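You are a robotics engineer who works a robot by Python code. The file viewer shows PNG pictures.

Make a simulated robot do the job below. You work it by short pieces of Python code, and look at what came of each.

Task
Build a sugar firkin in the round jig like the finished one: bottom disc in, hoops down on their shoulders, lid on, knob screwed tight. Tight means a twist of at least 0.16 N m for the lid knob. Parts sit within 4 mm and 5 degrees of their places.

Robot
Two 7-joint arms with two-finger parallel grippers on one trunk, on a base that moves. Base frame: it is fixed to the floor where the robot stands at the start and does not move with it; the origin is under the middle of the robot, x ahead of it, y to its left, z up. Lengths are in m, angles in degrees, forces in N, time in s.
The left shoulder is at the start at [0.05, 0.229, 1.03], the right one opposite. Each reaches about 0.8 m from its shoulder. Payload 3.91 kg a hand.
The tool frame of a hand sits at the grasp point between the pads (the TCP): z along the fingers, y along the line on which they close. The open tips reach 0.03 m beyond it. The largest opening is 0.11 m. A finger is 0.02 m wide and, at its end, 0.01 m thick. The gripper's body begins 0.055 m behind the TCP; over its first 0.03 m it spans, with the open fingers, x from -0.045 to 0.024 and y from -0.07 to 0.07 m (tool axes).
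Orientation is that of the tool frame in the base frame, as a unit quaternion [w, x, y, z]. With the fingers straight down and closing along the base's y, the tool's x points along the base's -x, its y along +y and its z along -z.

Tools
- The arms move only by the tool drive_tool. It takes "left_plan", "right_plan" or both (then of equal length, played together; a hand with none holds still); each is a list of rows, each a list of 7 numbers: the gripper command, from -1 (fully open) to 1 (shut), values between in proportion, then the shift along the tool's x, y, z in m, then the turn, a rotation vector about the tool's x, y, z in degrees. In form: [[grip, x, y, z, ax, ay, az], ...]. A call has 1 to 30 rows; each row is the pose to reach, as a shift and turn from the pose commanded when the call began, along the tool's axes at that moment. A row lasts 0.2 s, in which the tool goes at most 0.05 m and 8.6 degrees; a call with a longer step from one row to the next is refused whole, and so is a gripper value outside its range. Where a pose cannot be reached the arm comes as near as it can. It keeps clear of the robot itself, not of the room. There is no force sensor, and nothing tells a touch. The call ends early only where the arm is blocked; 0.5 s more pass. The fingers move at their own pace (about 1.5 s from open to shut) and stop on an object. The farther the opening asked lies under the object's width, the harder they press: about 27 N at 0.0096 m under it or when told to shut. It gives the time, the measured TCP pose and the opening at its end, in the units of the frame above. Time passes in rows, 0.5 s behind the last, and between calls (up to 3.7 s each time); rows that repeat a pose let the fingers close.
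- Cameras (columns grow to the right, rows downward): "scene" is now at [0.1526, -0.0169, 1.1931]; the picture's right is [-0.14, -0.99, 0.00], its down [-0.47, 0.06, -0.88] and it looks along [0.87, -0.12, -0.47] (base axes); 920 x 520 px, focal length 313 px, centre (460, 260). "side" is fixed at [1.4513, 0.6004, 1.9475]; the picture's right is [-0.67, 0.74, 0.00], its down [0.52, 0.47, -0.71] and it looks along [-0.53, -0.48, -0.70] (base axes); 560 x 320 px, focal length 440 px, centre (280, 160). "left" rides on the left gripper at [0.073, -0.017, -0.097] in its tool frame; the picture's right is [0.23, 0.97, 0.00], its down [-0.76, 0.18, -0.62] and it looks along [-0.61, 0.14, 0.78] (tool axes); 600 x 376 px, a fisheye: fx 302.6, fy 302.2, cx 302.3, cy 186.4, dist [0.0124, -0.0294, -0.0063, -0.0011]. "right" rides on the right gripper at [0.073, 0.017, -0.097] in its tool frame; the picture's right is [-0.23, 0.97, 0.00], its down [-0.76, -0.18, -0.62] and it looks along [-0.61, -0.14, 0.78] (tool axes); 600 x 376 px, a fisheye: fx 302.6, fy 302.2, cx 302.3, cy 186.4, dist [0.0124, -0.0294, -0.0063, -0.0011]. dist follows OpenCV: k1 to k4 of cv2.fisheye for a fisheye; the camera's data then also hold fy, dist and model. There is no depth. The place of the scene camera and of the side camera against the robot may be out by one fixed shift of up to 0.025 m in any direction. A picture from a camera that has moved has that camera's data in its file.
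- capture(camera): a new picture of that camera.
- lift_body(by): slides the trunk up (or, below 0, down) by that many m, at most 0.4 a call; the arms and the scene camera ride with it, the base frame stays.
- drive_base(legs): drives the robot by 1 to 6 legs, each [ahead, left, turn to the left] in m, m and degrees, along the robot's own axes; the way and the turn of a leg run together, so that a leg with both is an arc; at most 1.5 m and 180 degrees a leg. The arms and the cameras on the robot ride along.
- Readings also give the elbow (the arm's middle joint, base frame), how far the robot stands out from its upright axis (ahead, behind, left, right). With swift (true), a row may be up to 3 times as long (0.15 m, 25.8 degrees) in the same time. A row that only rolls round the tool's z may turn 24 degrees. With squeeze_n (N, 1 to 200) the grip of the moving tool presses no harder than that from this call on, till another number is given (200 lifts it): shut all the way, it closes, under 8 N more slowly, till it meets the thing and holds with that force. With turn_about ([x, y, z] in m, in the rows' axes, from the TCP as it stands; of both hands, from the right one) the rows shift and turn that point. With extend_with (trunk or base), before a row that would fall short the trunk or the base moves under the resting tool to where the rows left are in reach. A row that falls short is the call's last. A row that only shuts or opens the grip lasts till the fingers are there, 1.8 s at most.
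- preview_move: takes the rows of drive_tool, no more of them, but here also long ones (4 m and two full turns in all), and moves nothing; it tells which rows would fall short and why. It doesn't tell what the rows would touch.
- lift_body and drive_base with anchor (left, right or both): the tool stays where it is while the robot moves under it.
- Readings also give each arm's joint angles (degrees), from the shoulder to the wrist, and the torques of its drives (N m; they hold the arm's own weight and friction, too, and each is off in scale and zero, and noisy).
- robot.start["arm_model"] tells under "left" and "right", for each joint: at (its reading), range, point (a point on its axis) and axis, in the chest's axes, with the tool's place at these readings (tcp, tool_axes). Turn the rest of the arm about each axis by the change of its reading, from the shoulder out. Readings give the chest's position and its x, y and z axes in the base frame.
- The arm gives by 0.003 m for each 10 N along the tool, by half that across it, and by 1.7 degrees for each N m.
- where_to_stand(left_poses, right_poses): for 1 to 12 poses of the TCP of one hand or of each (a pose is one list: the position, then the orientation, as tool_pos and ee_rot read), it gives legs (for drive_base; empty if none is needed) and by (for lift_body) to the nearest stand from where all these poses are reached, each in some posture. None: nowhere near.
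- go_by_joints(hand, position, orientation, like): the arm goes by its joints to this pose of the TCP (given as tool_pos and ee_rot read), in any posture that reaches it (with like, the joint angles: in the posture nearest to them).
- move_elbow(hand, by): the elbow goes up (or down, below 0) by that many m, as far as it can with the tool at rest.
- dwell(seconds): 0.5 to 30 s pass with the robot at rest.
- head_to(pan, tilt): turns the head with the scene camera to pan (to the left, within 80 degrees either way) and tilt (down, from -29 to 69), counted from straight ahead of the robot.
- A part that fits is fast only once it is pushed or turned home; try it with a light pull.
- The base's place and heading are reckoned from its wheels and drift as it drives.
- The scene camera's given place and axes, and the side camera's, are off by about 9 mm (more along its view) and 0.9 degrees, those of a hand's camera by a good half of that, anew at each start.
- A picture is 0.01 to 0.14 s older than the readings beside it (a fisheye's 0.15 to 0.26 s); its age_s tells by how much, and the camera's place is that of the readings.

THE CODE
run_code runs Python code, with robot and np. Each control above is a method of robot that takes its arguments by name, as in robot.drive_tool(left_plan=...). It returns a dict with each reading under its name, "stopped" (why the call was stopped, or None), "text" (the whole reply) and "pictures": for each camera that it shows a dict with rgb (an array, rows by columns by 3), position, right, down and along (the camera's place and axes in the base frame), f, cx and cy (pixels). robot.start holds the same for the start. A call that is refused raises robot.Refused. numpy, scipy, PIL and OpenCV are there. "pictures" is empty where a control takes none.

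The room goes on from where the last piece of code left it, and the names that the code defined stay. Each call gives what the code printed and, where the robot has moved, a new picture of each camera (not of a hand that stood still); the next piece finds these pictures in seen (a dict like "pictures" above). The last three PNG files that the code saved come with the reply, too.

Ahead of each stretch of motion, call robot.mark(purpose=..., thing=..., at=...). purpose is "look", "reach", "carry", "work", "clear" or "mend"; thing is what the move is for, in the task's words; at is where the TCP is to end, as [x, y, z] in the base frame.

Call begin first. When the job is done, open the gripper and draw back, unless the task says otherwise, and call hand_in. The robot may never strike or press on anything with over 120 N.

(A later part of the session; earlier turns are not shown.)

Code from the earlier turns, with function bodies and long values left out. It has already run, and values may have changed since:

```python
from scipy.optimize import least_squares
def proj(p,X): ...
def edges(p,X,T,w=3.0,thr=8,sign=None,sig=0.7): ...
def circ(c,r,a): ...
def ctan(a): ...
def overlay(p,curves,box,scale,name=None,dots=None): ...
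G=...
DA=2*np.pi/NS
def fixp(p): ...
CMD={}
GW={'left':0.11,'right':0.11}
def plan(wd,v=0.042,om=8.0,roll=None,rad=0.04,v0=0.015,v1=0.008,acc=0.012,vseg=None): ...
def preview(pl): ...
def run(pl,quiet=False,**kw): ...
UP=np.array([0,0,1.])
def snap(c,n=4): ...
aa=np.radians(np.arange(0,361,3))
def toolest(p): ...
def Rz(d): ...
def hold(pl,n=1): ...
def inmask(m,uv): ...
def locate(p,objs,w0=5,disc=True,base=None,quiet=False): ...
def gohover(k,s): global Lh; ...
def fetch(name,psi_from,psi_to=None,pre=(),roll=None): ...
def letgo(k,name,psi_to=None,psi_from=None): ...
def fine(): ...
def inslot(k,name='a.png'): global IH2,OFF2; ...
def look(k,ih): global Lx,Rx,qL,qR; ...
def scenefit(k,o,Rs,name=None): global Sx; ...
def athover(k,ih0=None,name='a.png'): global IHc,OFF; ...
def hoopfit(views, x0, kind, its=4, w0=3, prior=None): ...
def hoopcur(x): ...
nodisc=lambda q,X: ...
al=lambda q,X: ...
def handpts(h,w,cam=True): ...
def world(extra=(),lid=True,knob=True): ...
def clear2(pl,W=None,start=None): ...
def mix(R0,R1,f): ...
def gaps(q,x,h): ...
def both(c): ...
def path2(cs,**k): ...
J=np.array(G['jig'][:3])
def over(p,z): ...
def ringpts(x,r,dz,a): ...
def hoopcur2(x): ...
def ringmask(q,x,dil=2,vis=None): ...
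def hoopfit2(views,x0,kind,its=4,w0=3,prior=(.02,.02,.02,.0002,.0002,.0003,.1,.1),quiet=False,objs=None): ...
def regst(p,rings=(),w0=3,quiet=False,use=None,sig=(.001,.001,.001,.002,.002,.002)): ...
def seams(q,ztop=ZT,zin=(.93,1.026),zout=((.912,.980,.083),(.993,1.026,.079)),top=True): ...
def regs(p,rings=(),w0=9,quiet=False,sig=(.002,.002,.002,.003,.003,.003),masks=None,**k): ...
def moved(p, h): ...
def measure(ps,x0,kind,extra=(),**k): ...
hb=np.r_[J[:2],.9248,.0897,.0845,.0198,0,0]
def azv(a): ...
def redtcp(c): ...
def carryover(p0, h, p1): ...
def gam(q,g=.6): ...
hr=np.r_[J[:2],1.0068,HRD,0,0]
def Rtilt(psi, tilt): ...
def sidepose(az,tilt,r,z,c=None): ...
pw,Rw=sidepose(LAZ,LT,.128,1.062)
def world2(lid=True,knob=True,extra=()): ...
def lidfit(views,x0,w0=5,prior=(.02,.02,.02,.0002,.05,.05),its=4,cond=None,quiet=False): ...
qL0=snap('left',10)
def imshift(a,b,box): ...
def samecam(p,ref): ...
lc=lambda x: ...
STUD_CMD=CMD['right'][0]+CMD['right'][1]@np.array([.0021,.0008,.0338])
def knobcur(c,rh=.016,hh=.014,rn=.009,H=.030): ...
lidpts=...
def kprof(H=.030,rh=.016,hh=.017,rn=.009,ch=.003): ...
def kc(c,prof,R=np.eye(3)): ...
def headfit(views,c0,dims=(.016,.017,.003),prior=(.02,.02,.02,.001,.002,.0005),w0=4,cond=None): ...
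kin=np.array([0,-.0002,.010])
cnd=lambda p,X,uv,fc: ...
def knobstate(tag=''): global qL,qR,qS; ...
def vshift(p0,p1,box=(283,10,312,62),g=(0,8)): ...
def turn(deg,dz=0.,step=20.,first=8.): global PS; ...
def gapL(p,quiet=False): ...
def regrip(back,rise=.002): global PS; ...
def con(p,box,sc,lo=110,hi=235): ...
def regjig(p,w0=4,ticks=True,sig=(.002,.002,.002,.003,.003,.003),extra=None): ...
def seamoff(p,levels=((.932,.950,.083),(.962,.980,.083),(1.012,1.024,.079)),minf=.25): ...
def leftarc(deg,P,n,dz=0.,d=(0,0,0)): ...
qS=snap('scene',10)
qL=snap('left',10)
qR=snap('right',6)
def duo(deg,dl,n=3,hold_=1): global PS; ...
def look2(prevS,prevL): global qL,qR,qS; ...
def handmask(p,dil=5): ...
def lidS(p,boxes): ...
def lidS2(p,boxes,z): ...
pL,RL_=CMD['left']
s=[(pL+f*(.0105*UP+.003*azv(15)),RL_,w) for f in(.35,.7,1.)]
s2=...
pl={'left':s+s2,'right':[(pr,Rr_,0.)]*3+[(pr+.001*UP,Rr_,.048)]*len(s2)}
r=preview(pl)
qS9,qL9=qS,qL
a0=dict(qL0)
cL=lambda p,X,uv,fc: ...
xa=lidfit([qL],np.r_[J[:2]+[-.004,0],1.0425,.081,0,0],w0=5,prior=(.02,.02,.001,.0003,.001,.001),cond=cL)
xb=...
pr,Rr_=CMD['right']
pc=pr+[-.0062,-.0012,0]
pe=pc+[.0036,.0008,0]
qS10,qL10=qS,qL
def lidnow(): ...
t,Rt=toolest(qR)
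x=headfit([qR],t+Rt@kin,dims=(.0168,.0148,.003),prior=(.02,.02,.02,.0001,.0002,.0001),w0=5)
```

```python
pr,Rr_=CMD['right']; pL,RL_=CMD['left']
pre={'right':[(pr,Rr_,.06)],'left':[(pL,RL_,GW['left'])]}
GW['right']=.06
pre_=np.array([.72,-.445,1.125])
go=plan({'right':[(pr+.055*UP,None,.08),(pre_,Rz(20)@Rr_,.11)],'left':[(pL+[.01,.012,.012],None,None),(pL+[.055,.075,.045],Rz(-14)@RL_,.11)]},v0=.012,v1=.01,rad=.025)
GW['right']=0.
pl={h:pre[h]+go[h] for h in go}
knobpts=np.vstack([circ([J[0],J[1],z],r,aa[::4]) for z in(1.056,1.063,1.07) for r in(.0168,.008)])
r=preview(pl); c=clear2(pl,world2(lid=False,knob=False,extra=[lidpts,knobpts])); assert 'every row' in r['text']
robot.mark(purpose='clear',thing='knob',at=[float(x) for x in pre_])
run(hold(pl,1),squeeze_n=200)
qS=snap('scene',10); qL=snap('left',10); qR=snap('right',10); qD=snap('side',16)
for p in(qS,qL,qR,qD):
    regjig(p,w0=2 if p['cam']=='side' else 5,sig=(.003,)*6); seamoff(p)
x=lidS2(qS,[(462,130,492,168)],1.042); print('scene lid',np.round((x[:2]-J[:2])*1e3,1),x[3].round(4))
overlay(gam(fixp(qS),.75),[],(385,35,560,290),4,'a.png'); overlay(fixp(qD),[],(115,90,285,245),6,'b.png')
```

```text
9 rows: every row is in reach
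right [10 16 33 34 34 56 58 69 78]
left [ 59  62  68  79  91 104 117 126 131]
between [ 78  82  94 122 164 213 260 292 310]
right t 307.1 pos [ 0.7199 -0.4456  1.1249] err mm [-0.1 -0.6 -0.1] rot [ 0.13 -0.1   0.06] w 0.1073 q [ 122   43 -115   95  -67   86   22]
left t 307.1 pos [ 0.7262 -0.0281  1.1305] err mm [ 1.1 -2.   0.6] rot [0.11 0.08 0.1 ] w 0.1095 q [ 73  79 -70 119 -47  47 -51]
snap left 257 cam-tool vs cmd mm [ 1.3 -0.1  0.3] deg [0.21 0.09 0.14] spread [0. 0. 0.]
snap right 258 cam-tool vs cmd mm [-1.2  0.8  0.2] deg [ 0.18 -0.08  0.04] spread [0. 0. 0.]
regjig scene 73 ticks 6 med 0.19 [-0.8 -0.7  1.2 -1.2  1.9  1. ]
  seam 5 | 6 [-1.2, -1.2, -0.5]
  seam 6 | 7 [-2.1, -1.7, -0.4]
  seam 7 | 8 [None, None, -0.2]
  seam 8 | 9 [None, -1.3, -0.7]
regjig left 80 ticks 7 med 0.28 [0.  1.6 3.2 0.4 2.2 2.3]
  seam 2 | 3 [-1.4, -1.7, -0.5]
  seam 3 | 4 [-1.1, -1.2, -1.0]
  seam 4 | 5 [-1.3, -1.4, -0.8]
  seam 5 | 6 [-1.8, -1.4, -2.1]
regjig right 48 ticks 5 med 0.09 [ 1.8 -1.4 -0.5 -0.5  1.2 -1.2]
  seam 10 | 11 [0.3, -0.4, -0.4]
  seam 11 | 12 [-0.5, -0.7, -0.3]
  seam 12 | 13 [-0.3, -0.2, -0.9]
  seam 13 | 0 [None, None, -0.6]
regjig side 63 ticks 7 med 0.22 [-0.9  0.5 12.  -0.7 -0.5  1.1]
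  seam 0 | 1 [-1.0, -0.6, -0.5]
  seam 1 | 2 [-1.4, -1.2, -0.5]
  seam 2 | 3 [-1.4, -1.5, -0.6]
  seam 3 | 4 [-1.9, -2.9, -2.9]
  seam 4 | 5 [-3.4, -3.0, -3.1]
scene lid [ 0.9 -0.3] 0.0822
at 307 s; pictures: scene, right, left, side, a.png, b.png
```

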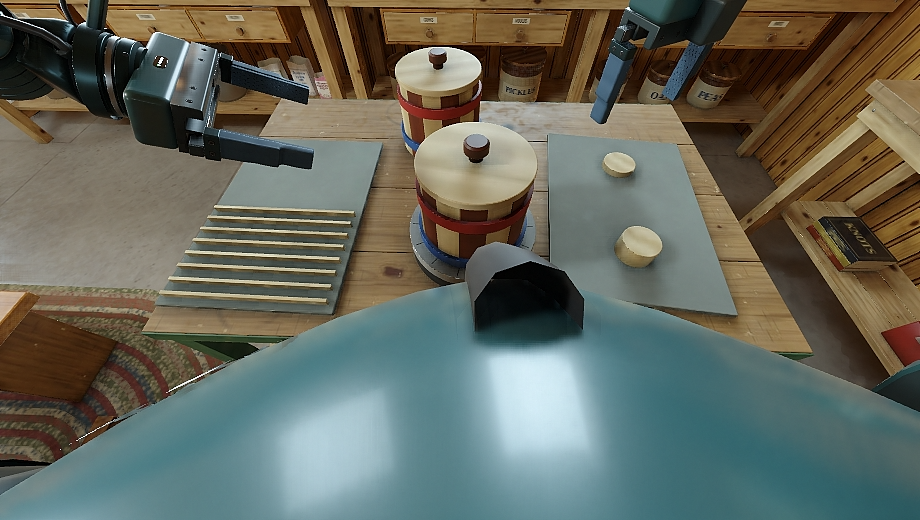

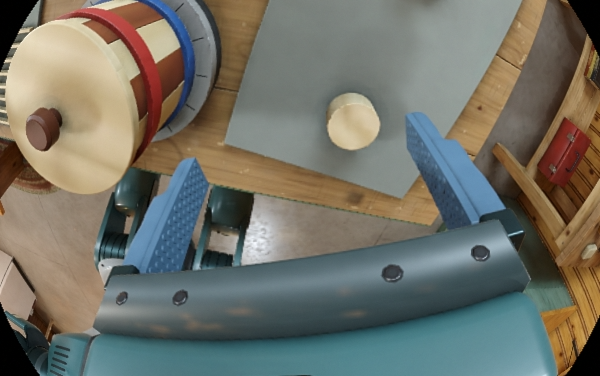

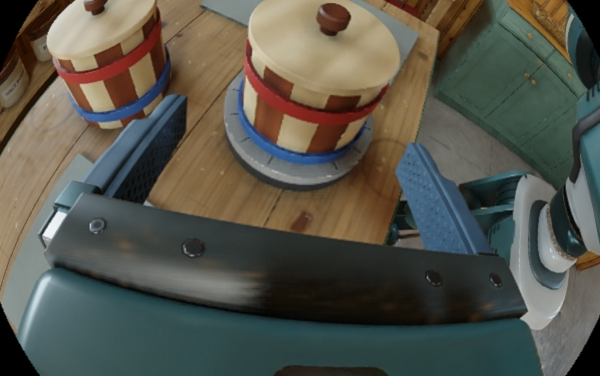

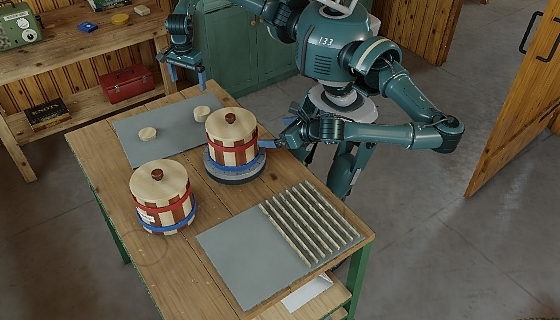

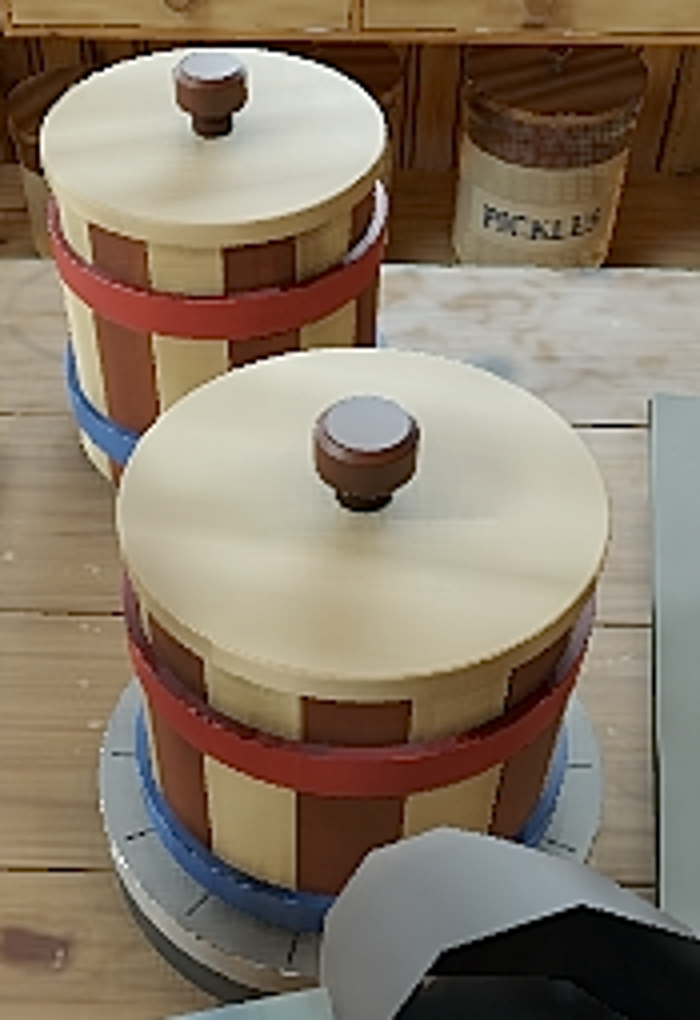

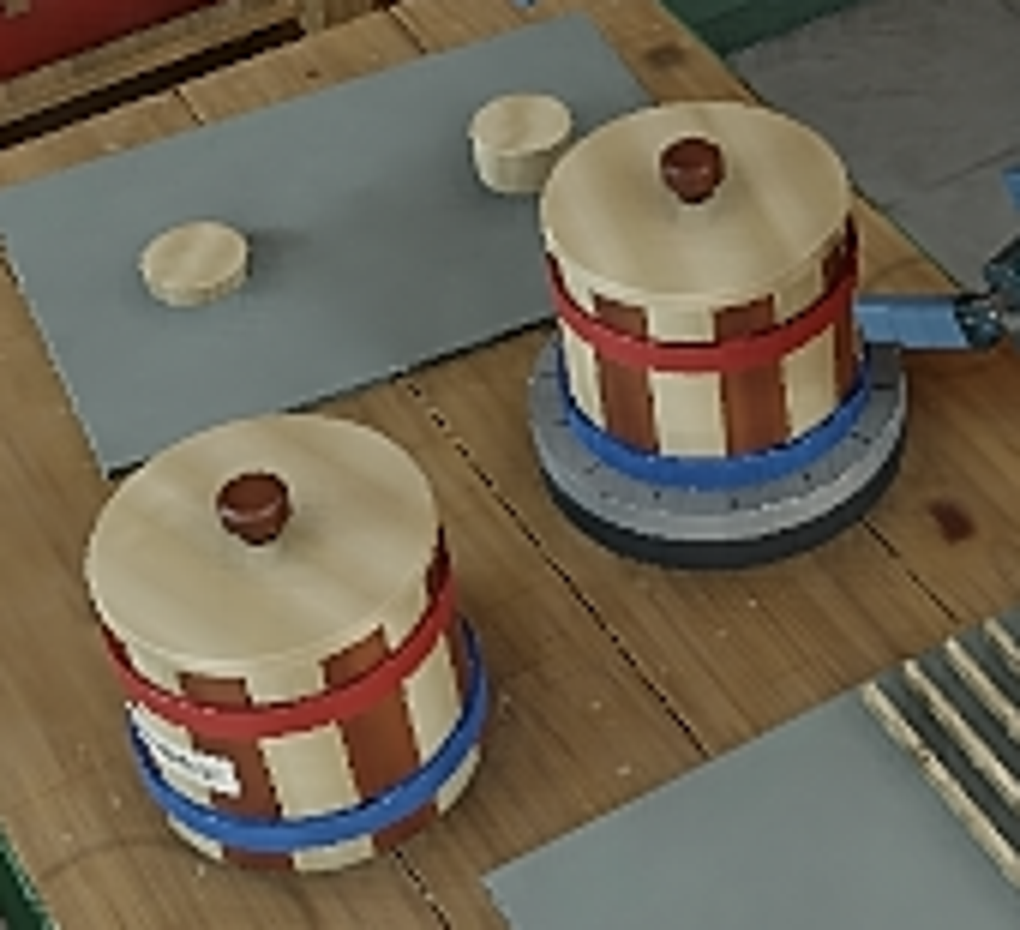

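```python
def front(q,c,r,z):
    az=np.arctan2(*(q['position']-J)[[1,0]]); return circ([c[0],c[1],z],r,az+np.radians(np.arange(-62,63,2.)))
ims=[]
for p,box in((qL,(215,0,410,195)),(qR,(0,0,230,200))):
    q=fixp(p); cur=[front(q,J,.0857,.987),front(q,J,.0857,1.0068),front(q,J,.0897,.905),front(q,J,.0897,.9248),front(q,J,.0825,1.032)]
    ims.append(overlay(gam(q,.8),cur,box,4.5,'a.png' if p is qL else 'b.png'))
    for nm,r_,z in(('red foot',.0857,.987),('blue foot',.0897,.905)):
        X=front(q,J,r_,z); T=np.gradient(X,axis=0); T/=np.linalg.norm(T,axis=1)[:,None]; v=p['rgb'].astype(float); v=(v[...,2]-v[...,0]) if nm[0]=='b' else (v[...,0]-v[...,1]-np.maximum(v[...,1]-v[...,2],0))
        uv,n,ok=edges(dict(q,rgb=np.repeat((128+v)[...,None],3,2)),X,T,3,6); dz=((uv-proj(q,X))*n).sum(1)/((proj(q,X+.001*UP)-proj(q,X))*n).sum(1)
        print(p['cam'],nm,ok.sum(),'mm above nominal: median %.1f'%np.median(dz[ok]),np.round(np.percentile(dz[ok],[10,90]),1))
```

```text
left red foot 63 mm above nominal: median 0.8 [0.2 3.5]
left blue foot 63 mm above nominal: median -0.8 [-1.3 -0.1]
right red foot 63 mm above nominal: median 3.7 [2.9 9.7]
right blue foot 39 mm above nominal: median 2.1 [ 1.  29.9]
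at 307 s; pictures: a.png, b.png
```

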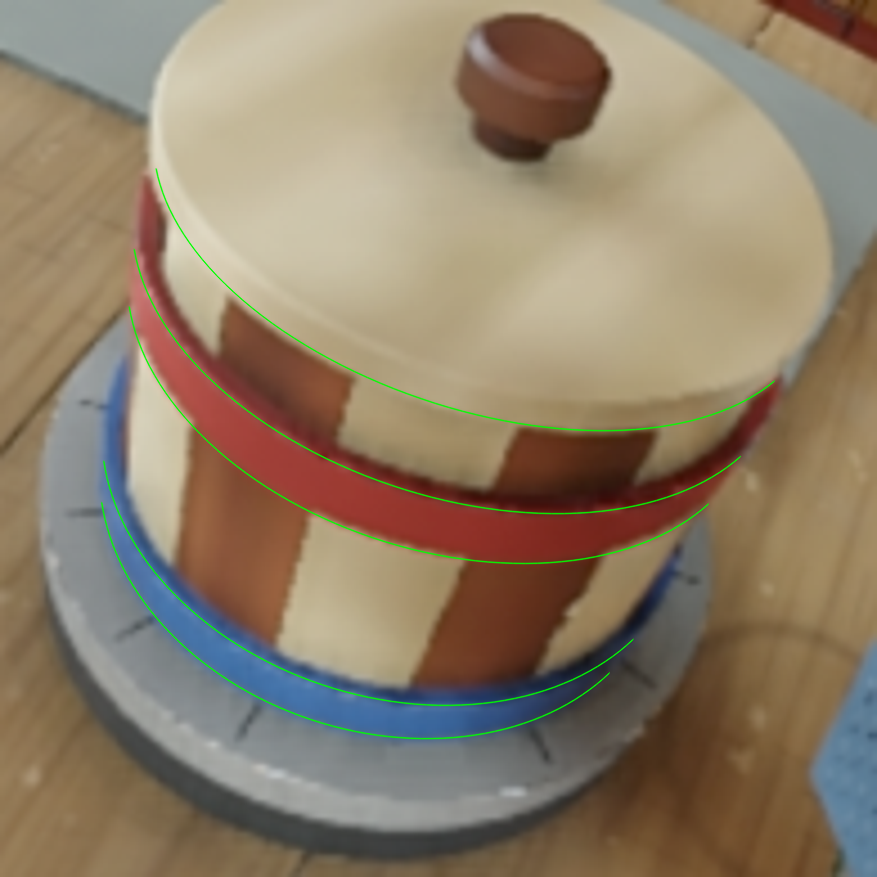

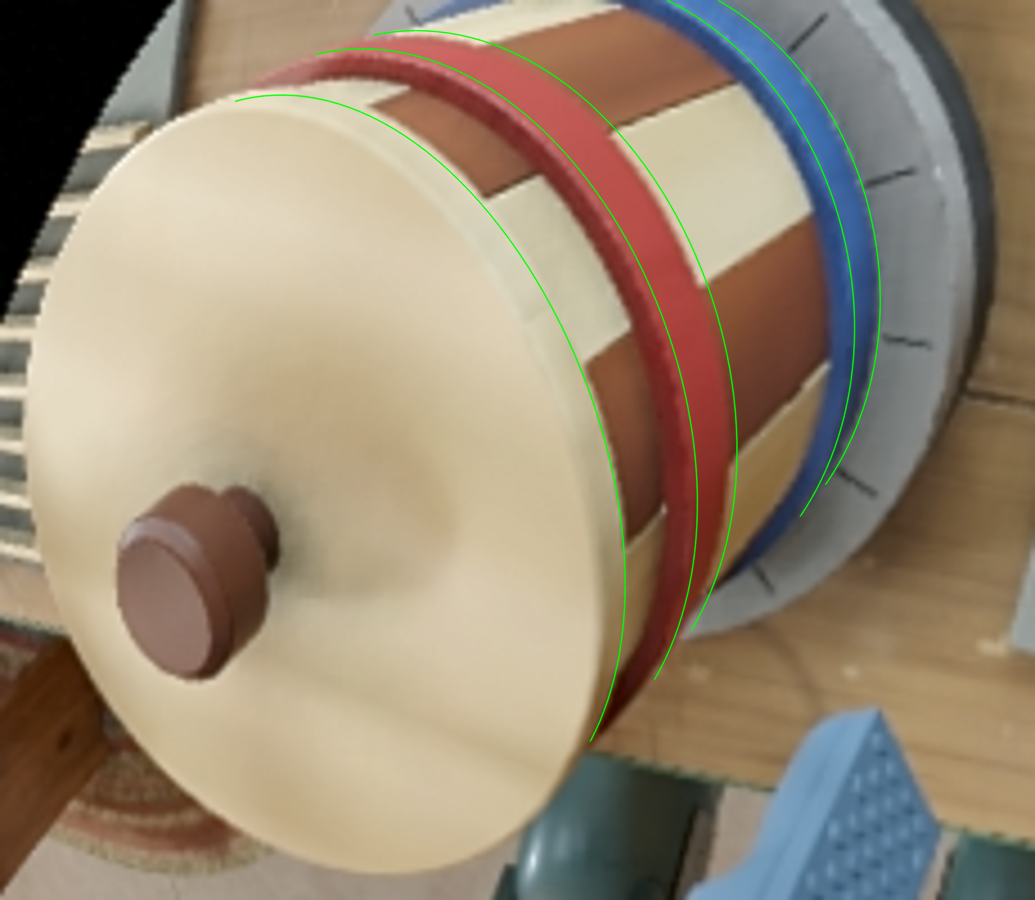

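```python
regjig(qD,w0=2,sig=(.003,.003,.001,.003,.003,.003))
def fit3(x0,kind,views):
    x0=np.array(x0,float); x=x0.copy(); a=np.radians(np.arange(0,360,2.))
    for it in range(4):
        obs=[]
        for p in views:
            q=fixp(p); r=p['rgb'].astype(float); v=(r[...,2]-r[...,0]) if kind=='blue' else (r[...,0]-r[...,1]-np.maximum(r[...,1]-r[...,2],0)); qc=dict(q,rgb=np.repeat((128+v)[...,None],3,2)); m=handmask(p,2)
            X0=ringpts(x,x[3],0,a); D=q['position']-X0; fc=(D*(X0-x[:3])).sum(1)/x[3]/np.linalg.norm(D,axis=1)
            kk=np.round((a-G['phi'][0])/DA).astype(int)%14; fr=np.abs(((a-G['phi'][0])/DA+.5)%1-.5); light=((kk%2==0)&(fr<.38))|(kind=='blue')
            for rr,dz,cond in((3,1,(fc>.2)&light),(4,0,(fc>.25)&light)):
                X=ringpts(x,x[rr],dz*x[5],a); uv,n,ok=edges(qc,X,ctan(a),3 if it==0 else 1.5,6); ok&=cond&~inmask(m,uv); obs.append((q,rr,dz,a[ok],uv[ok],n[ok]))
        f=lambda x:np.concatenate([((proj(q,ringpts(x,x[rr],dz*x[5],a_))-uv)*n).sum(1)/.5 for q,rr,dz,a_,uv,n in obs if len(a_)]+[(x-x0)/[.002,.002,.01,.0002,.0008,.0002,.05,.05]])
        x=least_squares(f,x,loss='cauchy',f_scale=1,x_scale=.001).x
    print(kind,'centre off mm',np.round((x[:2]-J[:2])*1e3,1),'foot vs nominal mm %.1f'%((x[2]-x[5]-x0[2]+x0[5])*1e3),'tilt deg',np.round(np.degrees(x[6:]),2),'dims',np.round(x[3:6]*1e3,1),[len(o[3]) for o in obs]); return x
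qS.pop('boxes',None)
fit3(hr,'red',[qS,qL,qR,qD]); fit3(hb,'blue',[qS,qL,qR,qD])
xl9=lidfit([qS,qL,qR],np.r_[J[:2],1.042,.082,0,0],w0=4,prior=(.02,.02,.02,.001,.05,.05)); print(np.round((xl9[:2]-J[:2])*1e3,1))
```

```text
regjig side 63 ticks 7 med 0.32 [-0.9  0.5  0.6 -1.   0.4  1.4]
red centre off mm [-0.1  0.4] foot vs nominal mm 0.6 tilt deg [-0.61  0.54] dims [84.6 80.3 19.8] [20, 18, 24, 20, 18, 14, 27, 25]
blue centre off mm [0.3 0.7] foot vs nominal mm -1.2 tilt deg [0.23 0.32] dims [89.  83.9 19.8] [25, 23, 52, 47, 35, 36, 70, 66]
   scene 122 0.16;   left 62 0.35;   right 109 0.2;lid [ 0.7222 -0.242   1.0419  0.082 ] [ 0.1 -0.3]
[ 0.8 -0.1]
at 307 s; pictures: none, as the robot has not moved
```

Request:
hand_in()

```text
Handed in.
```

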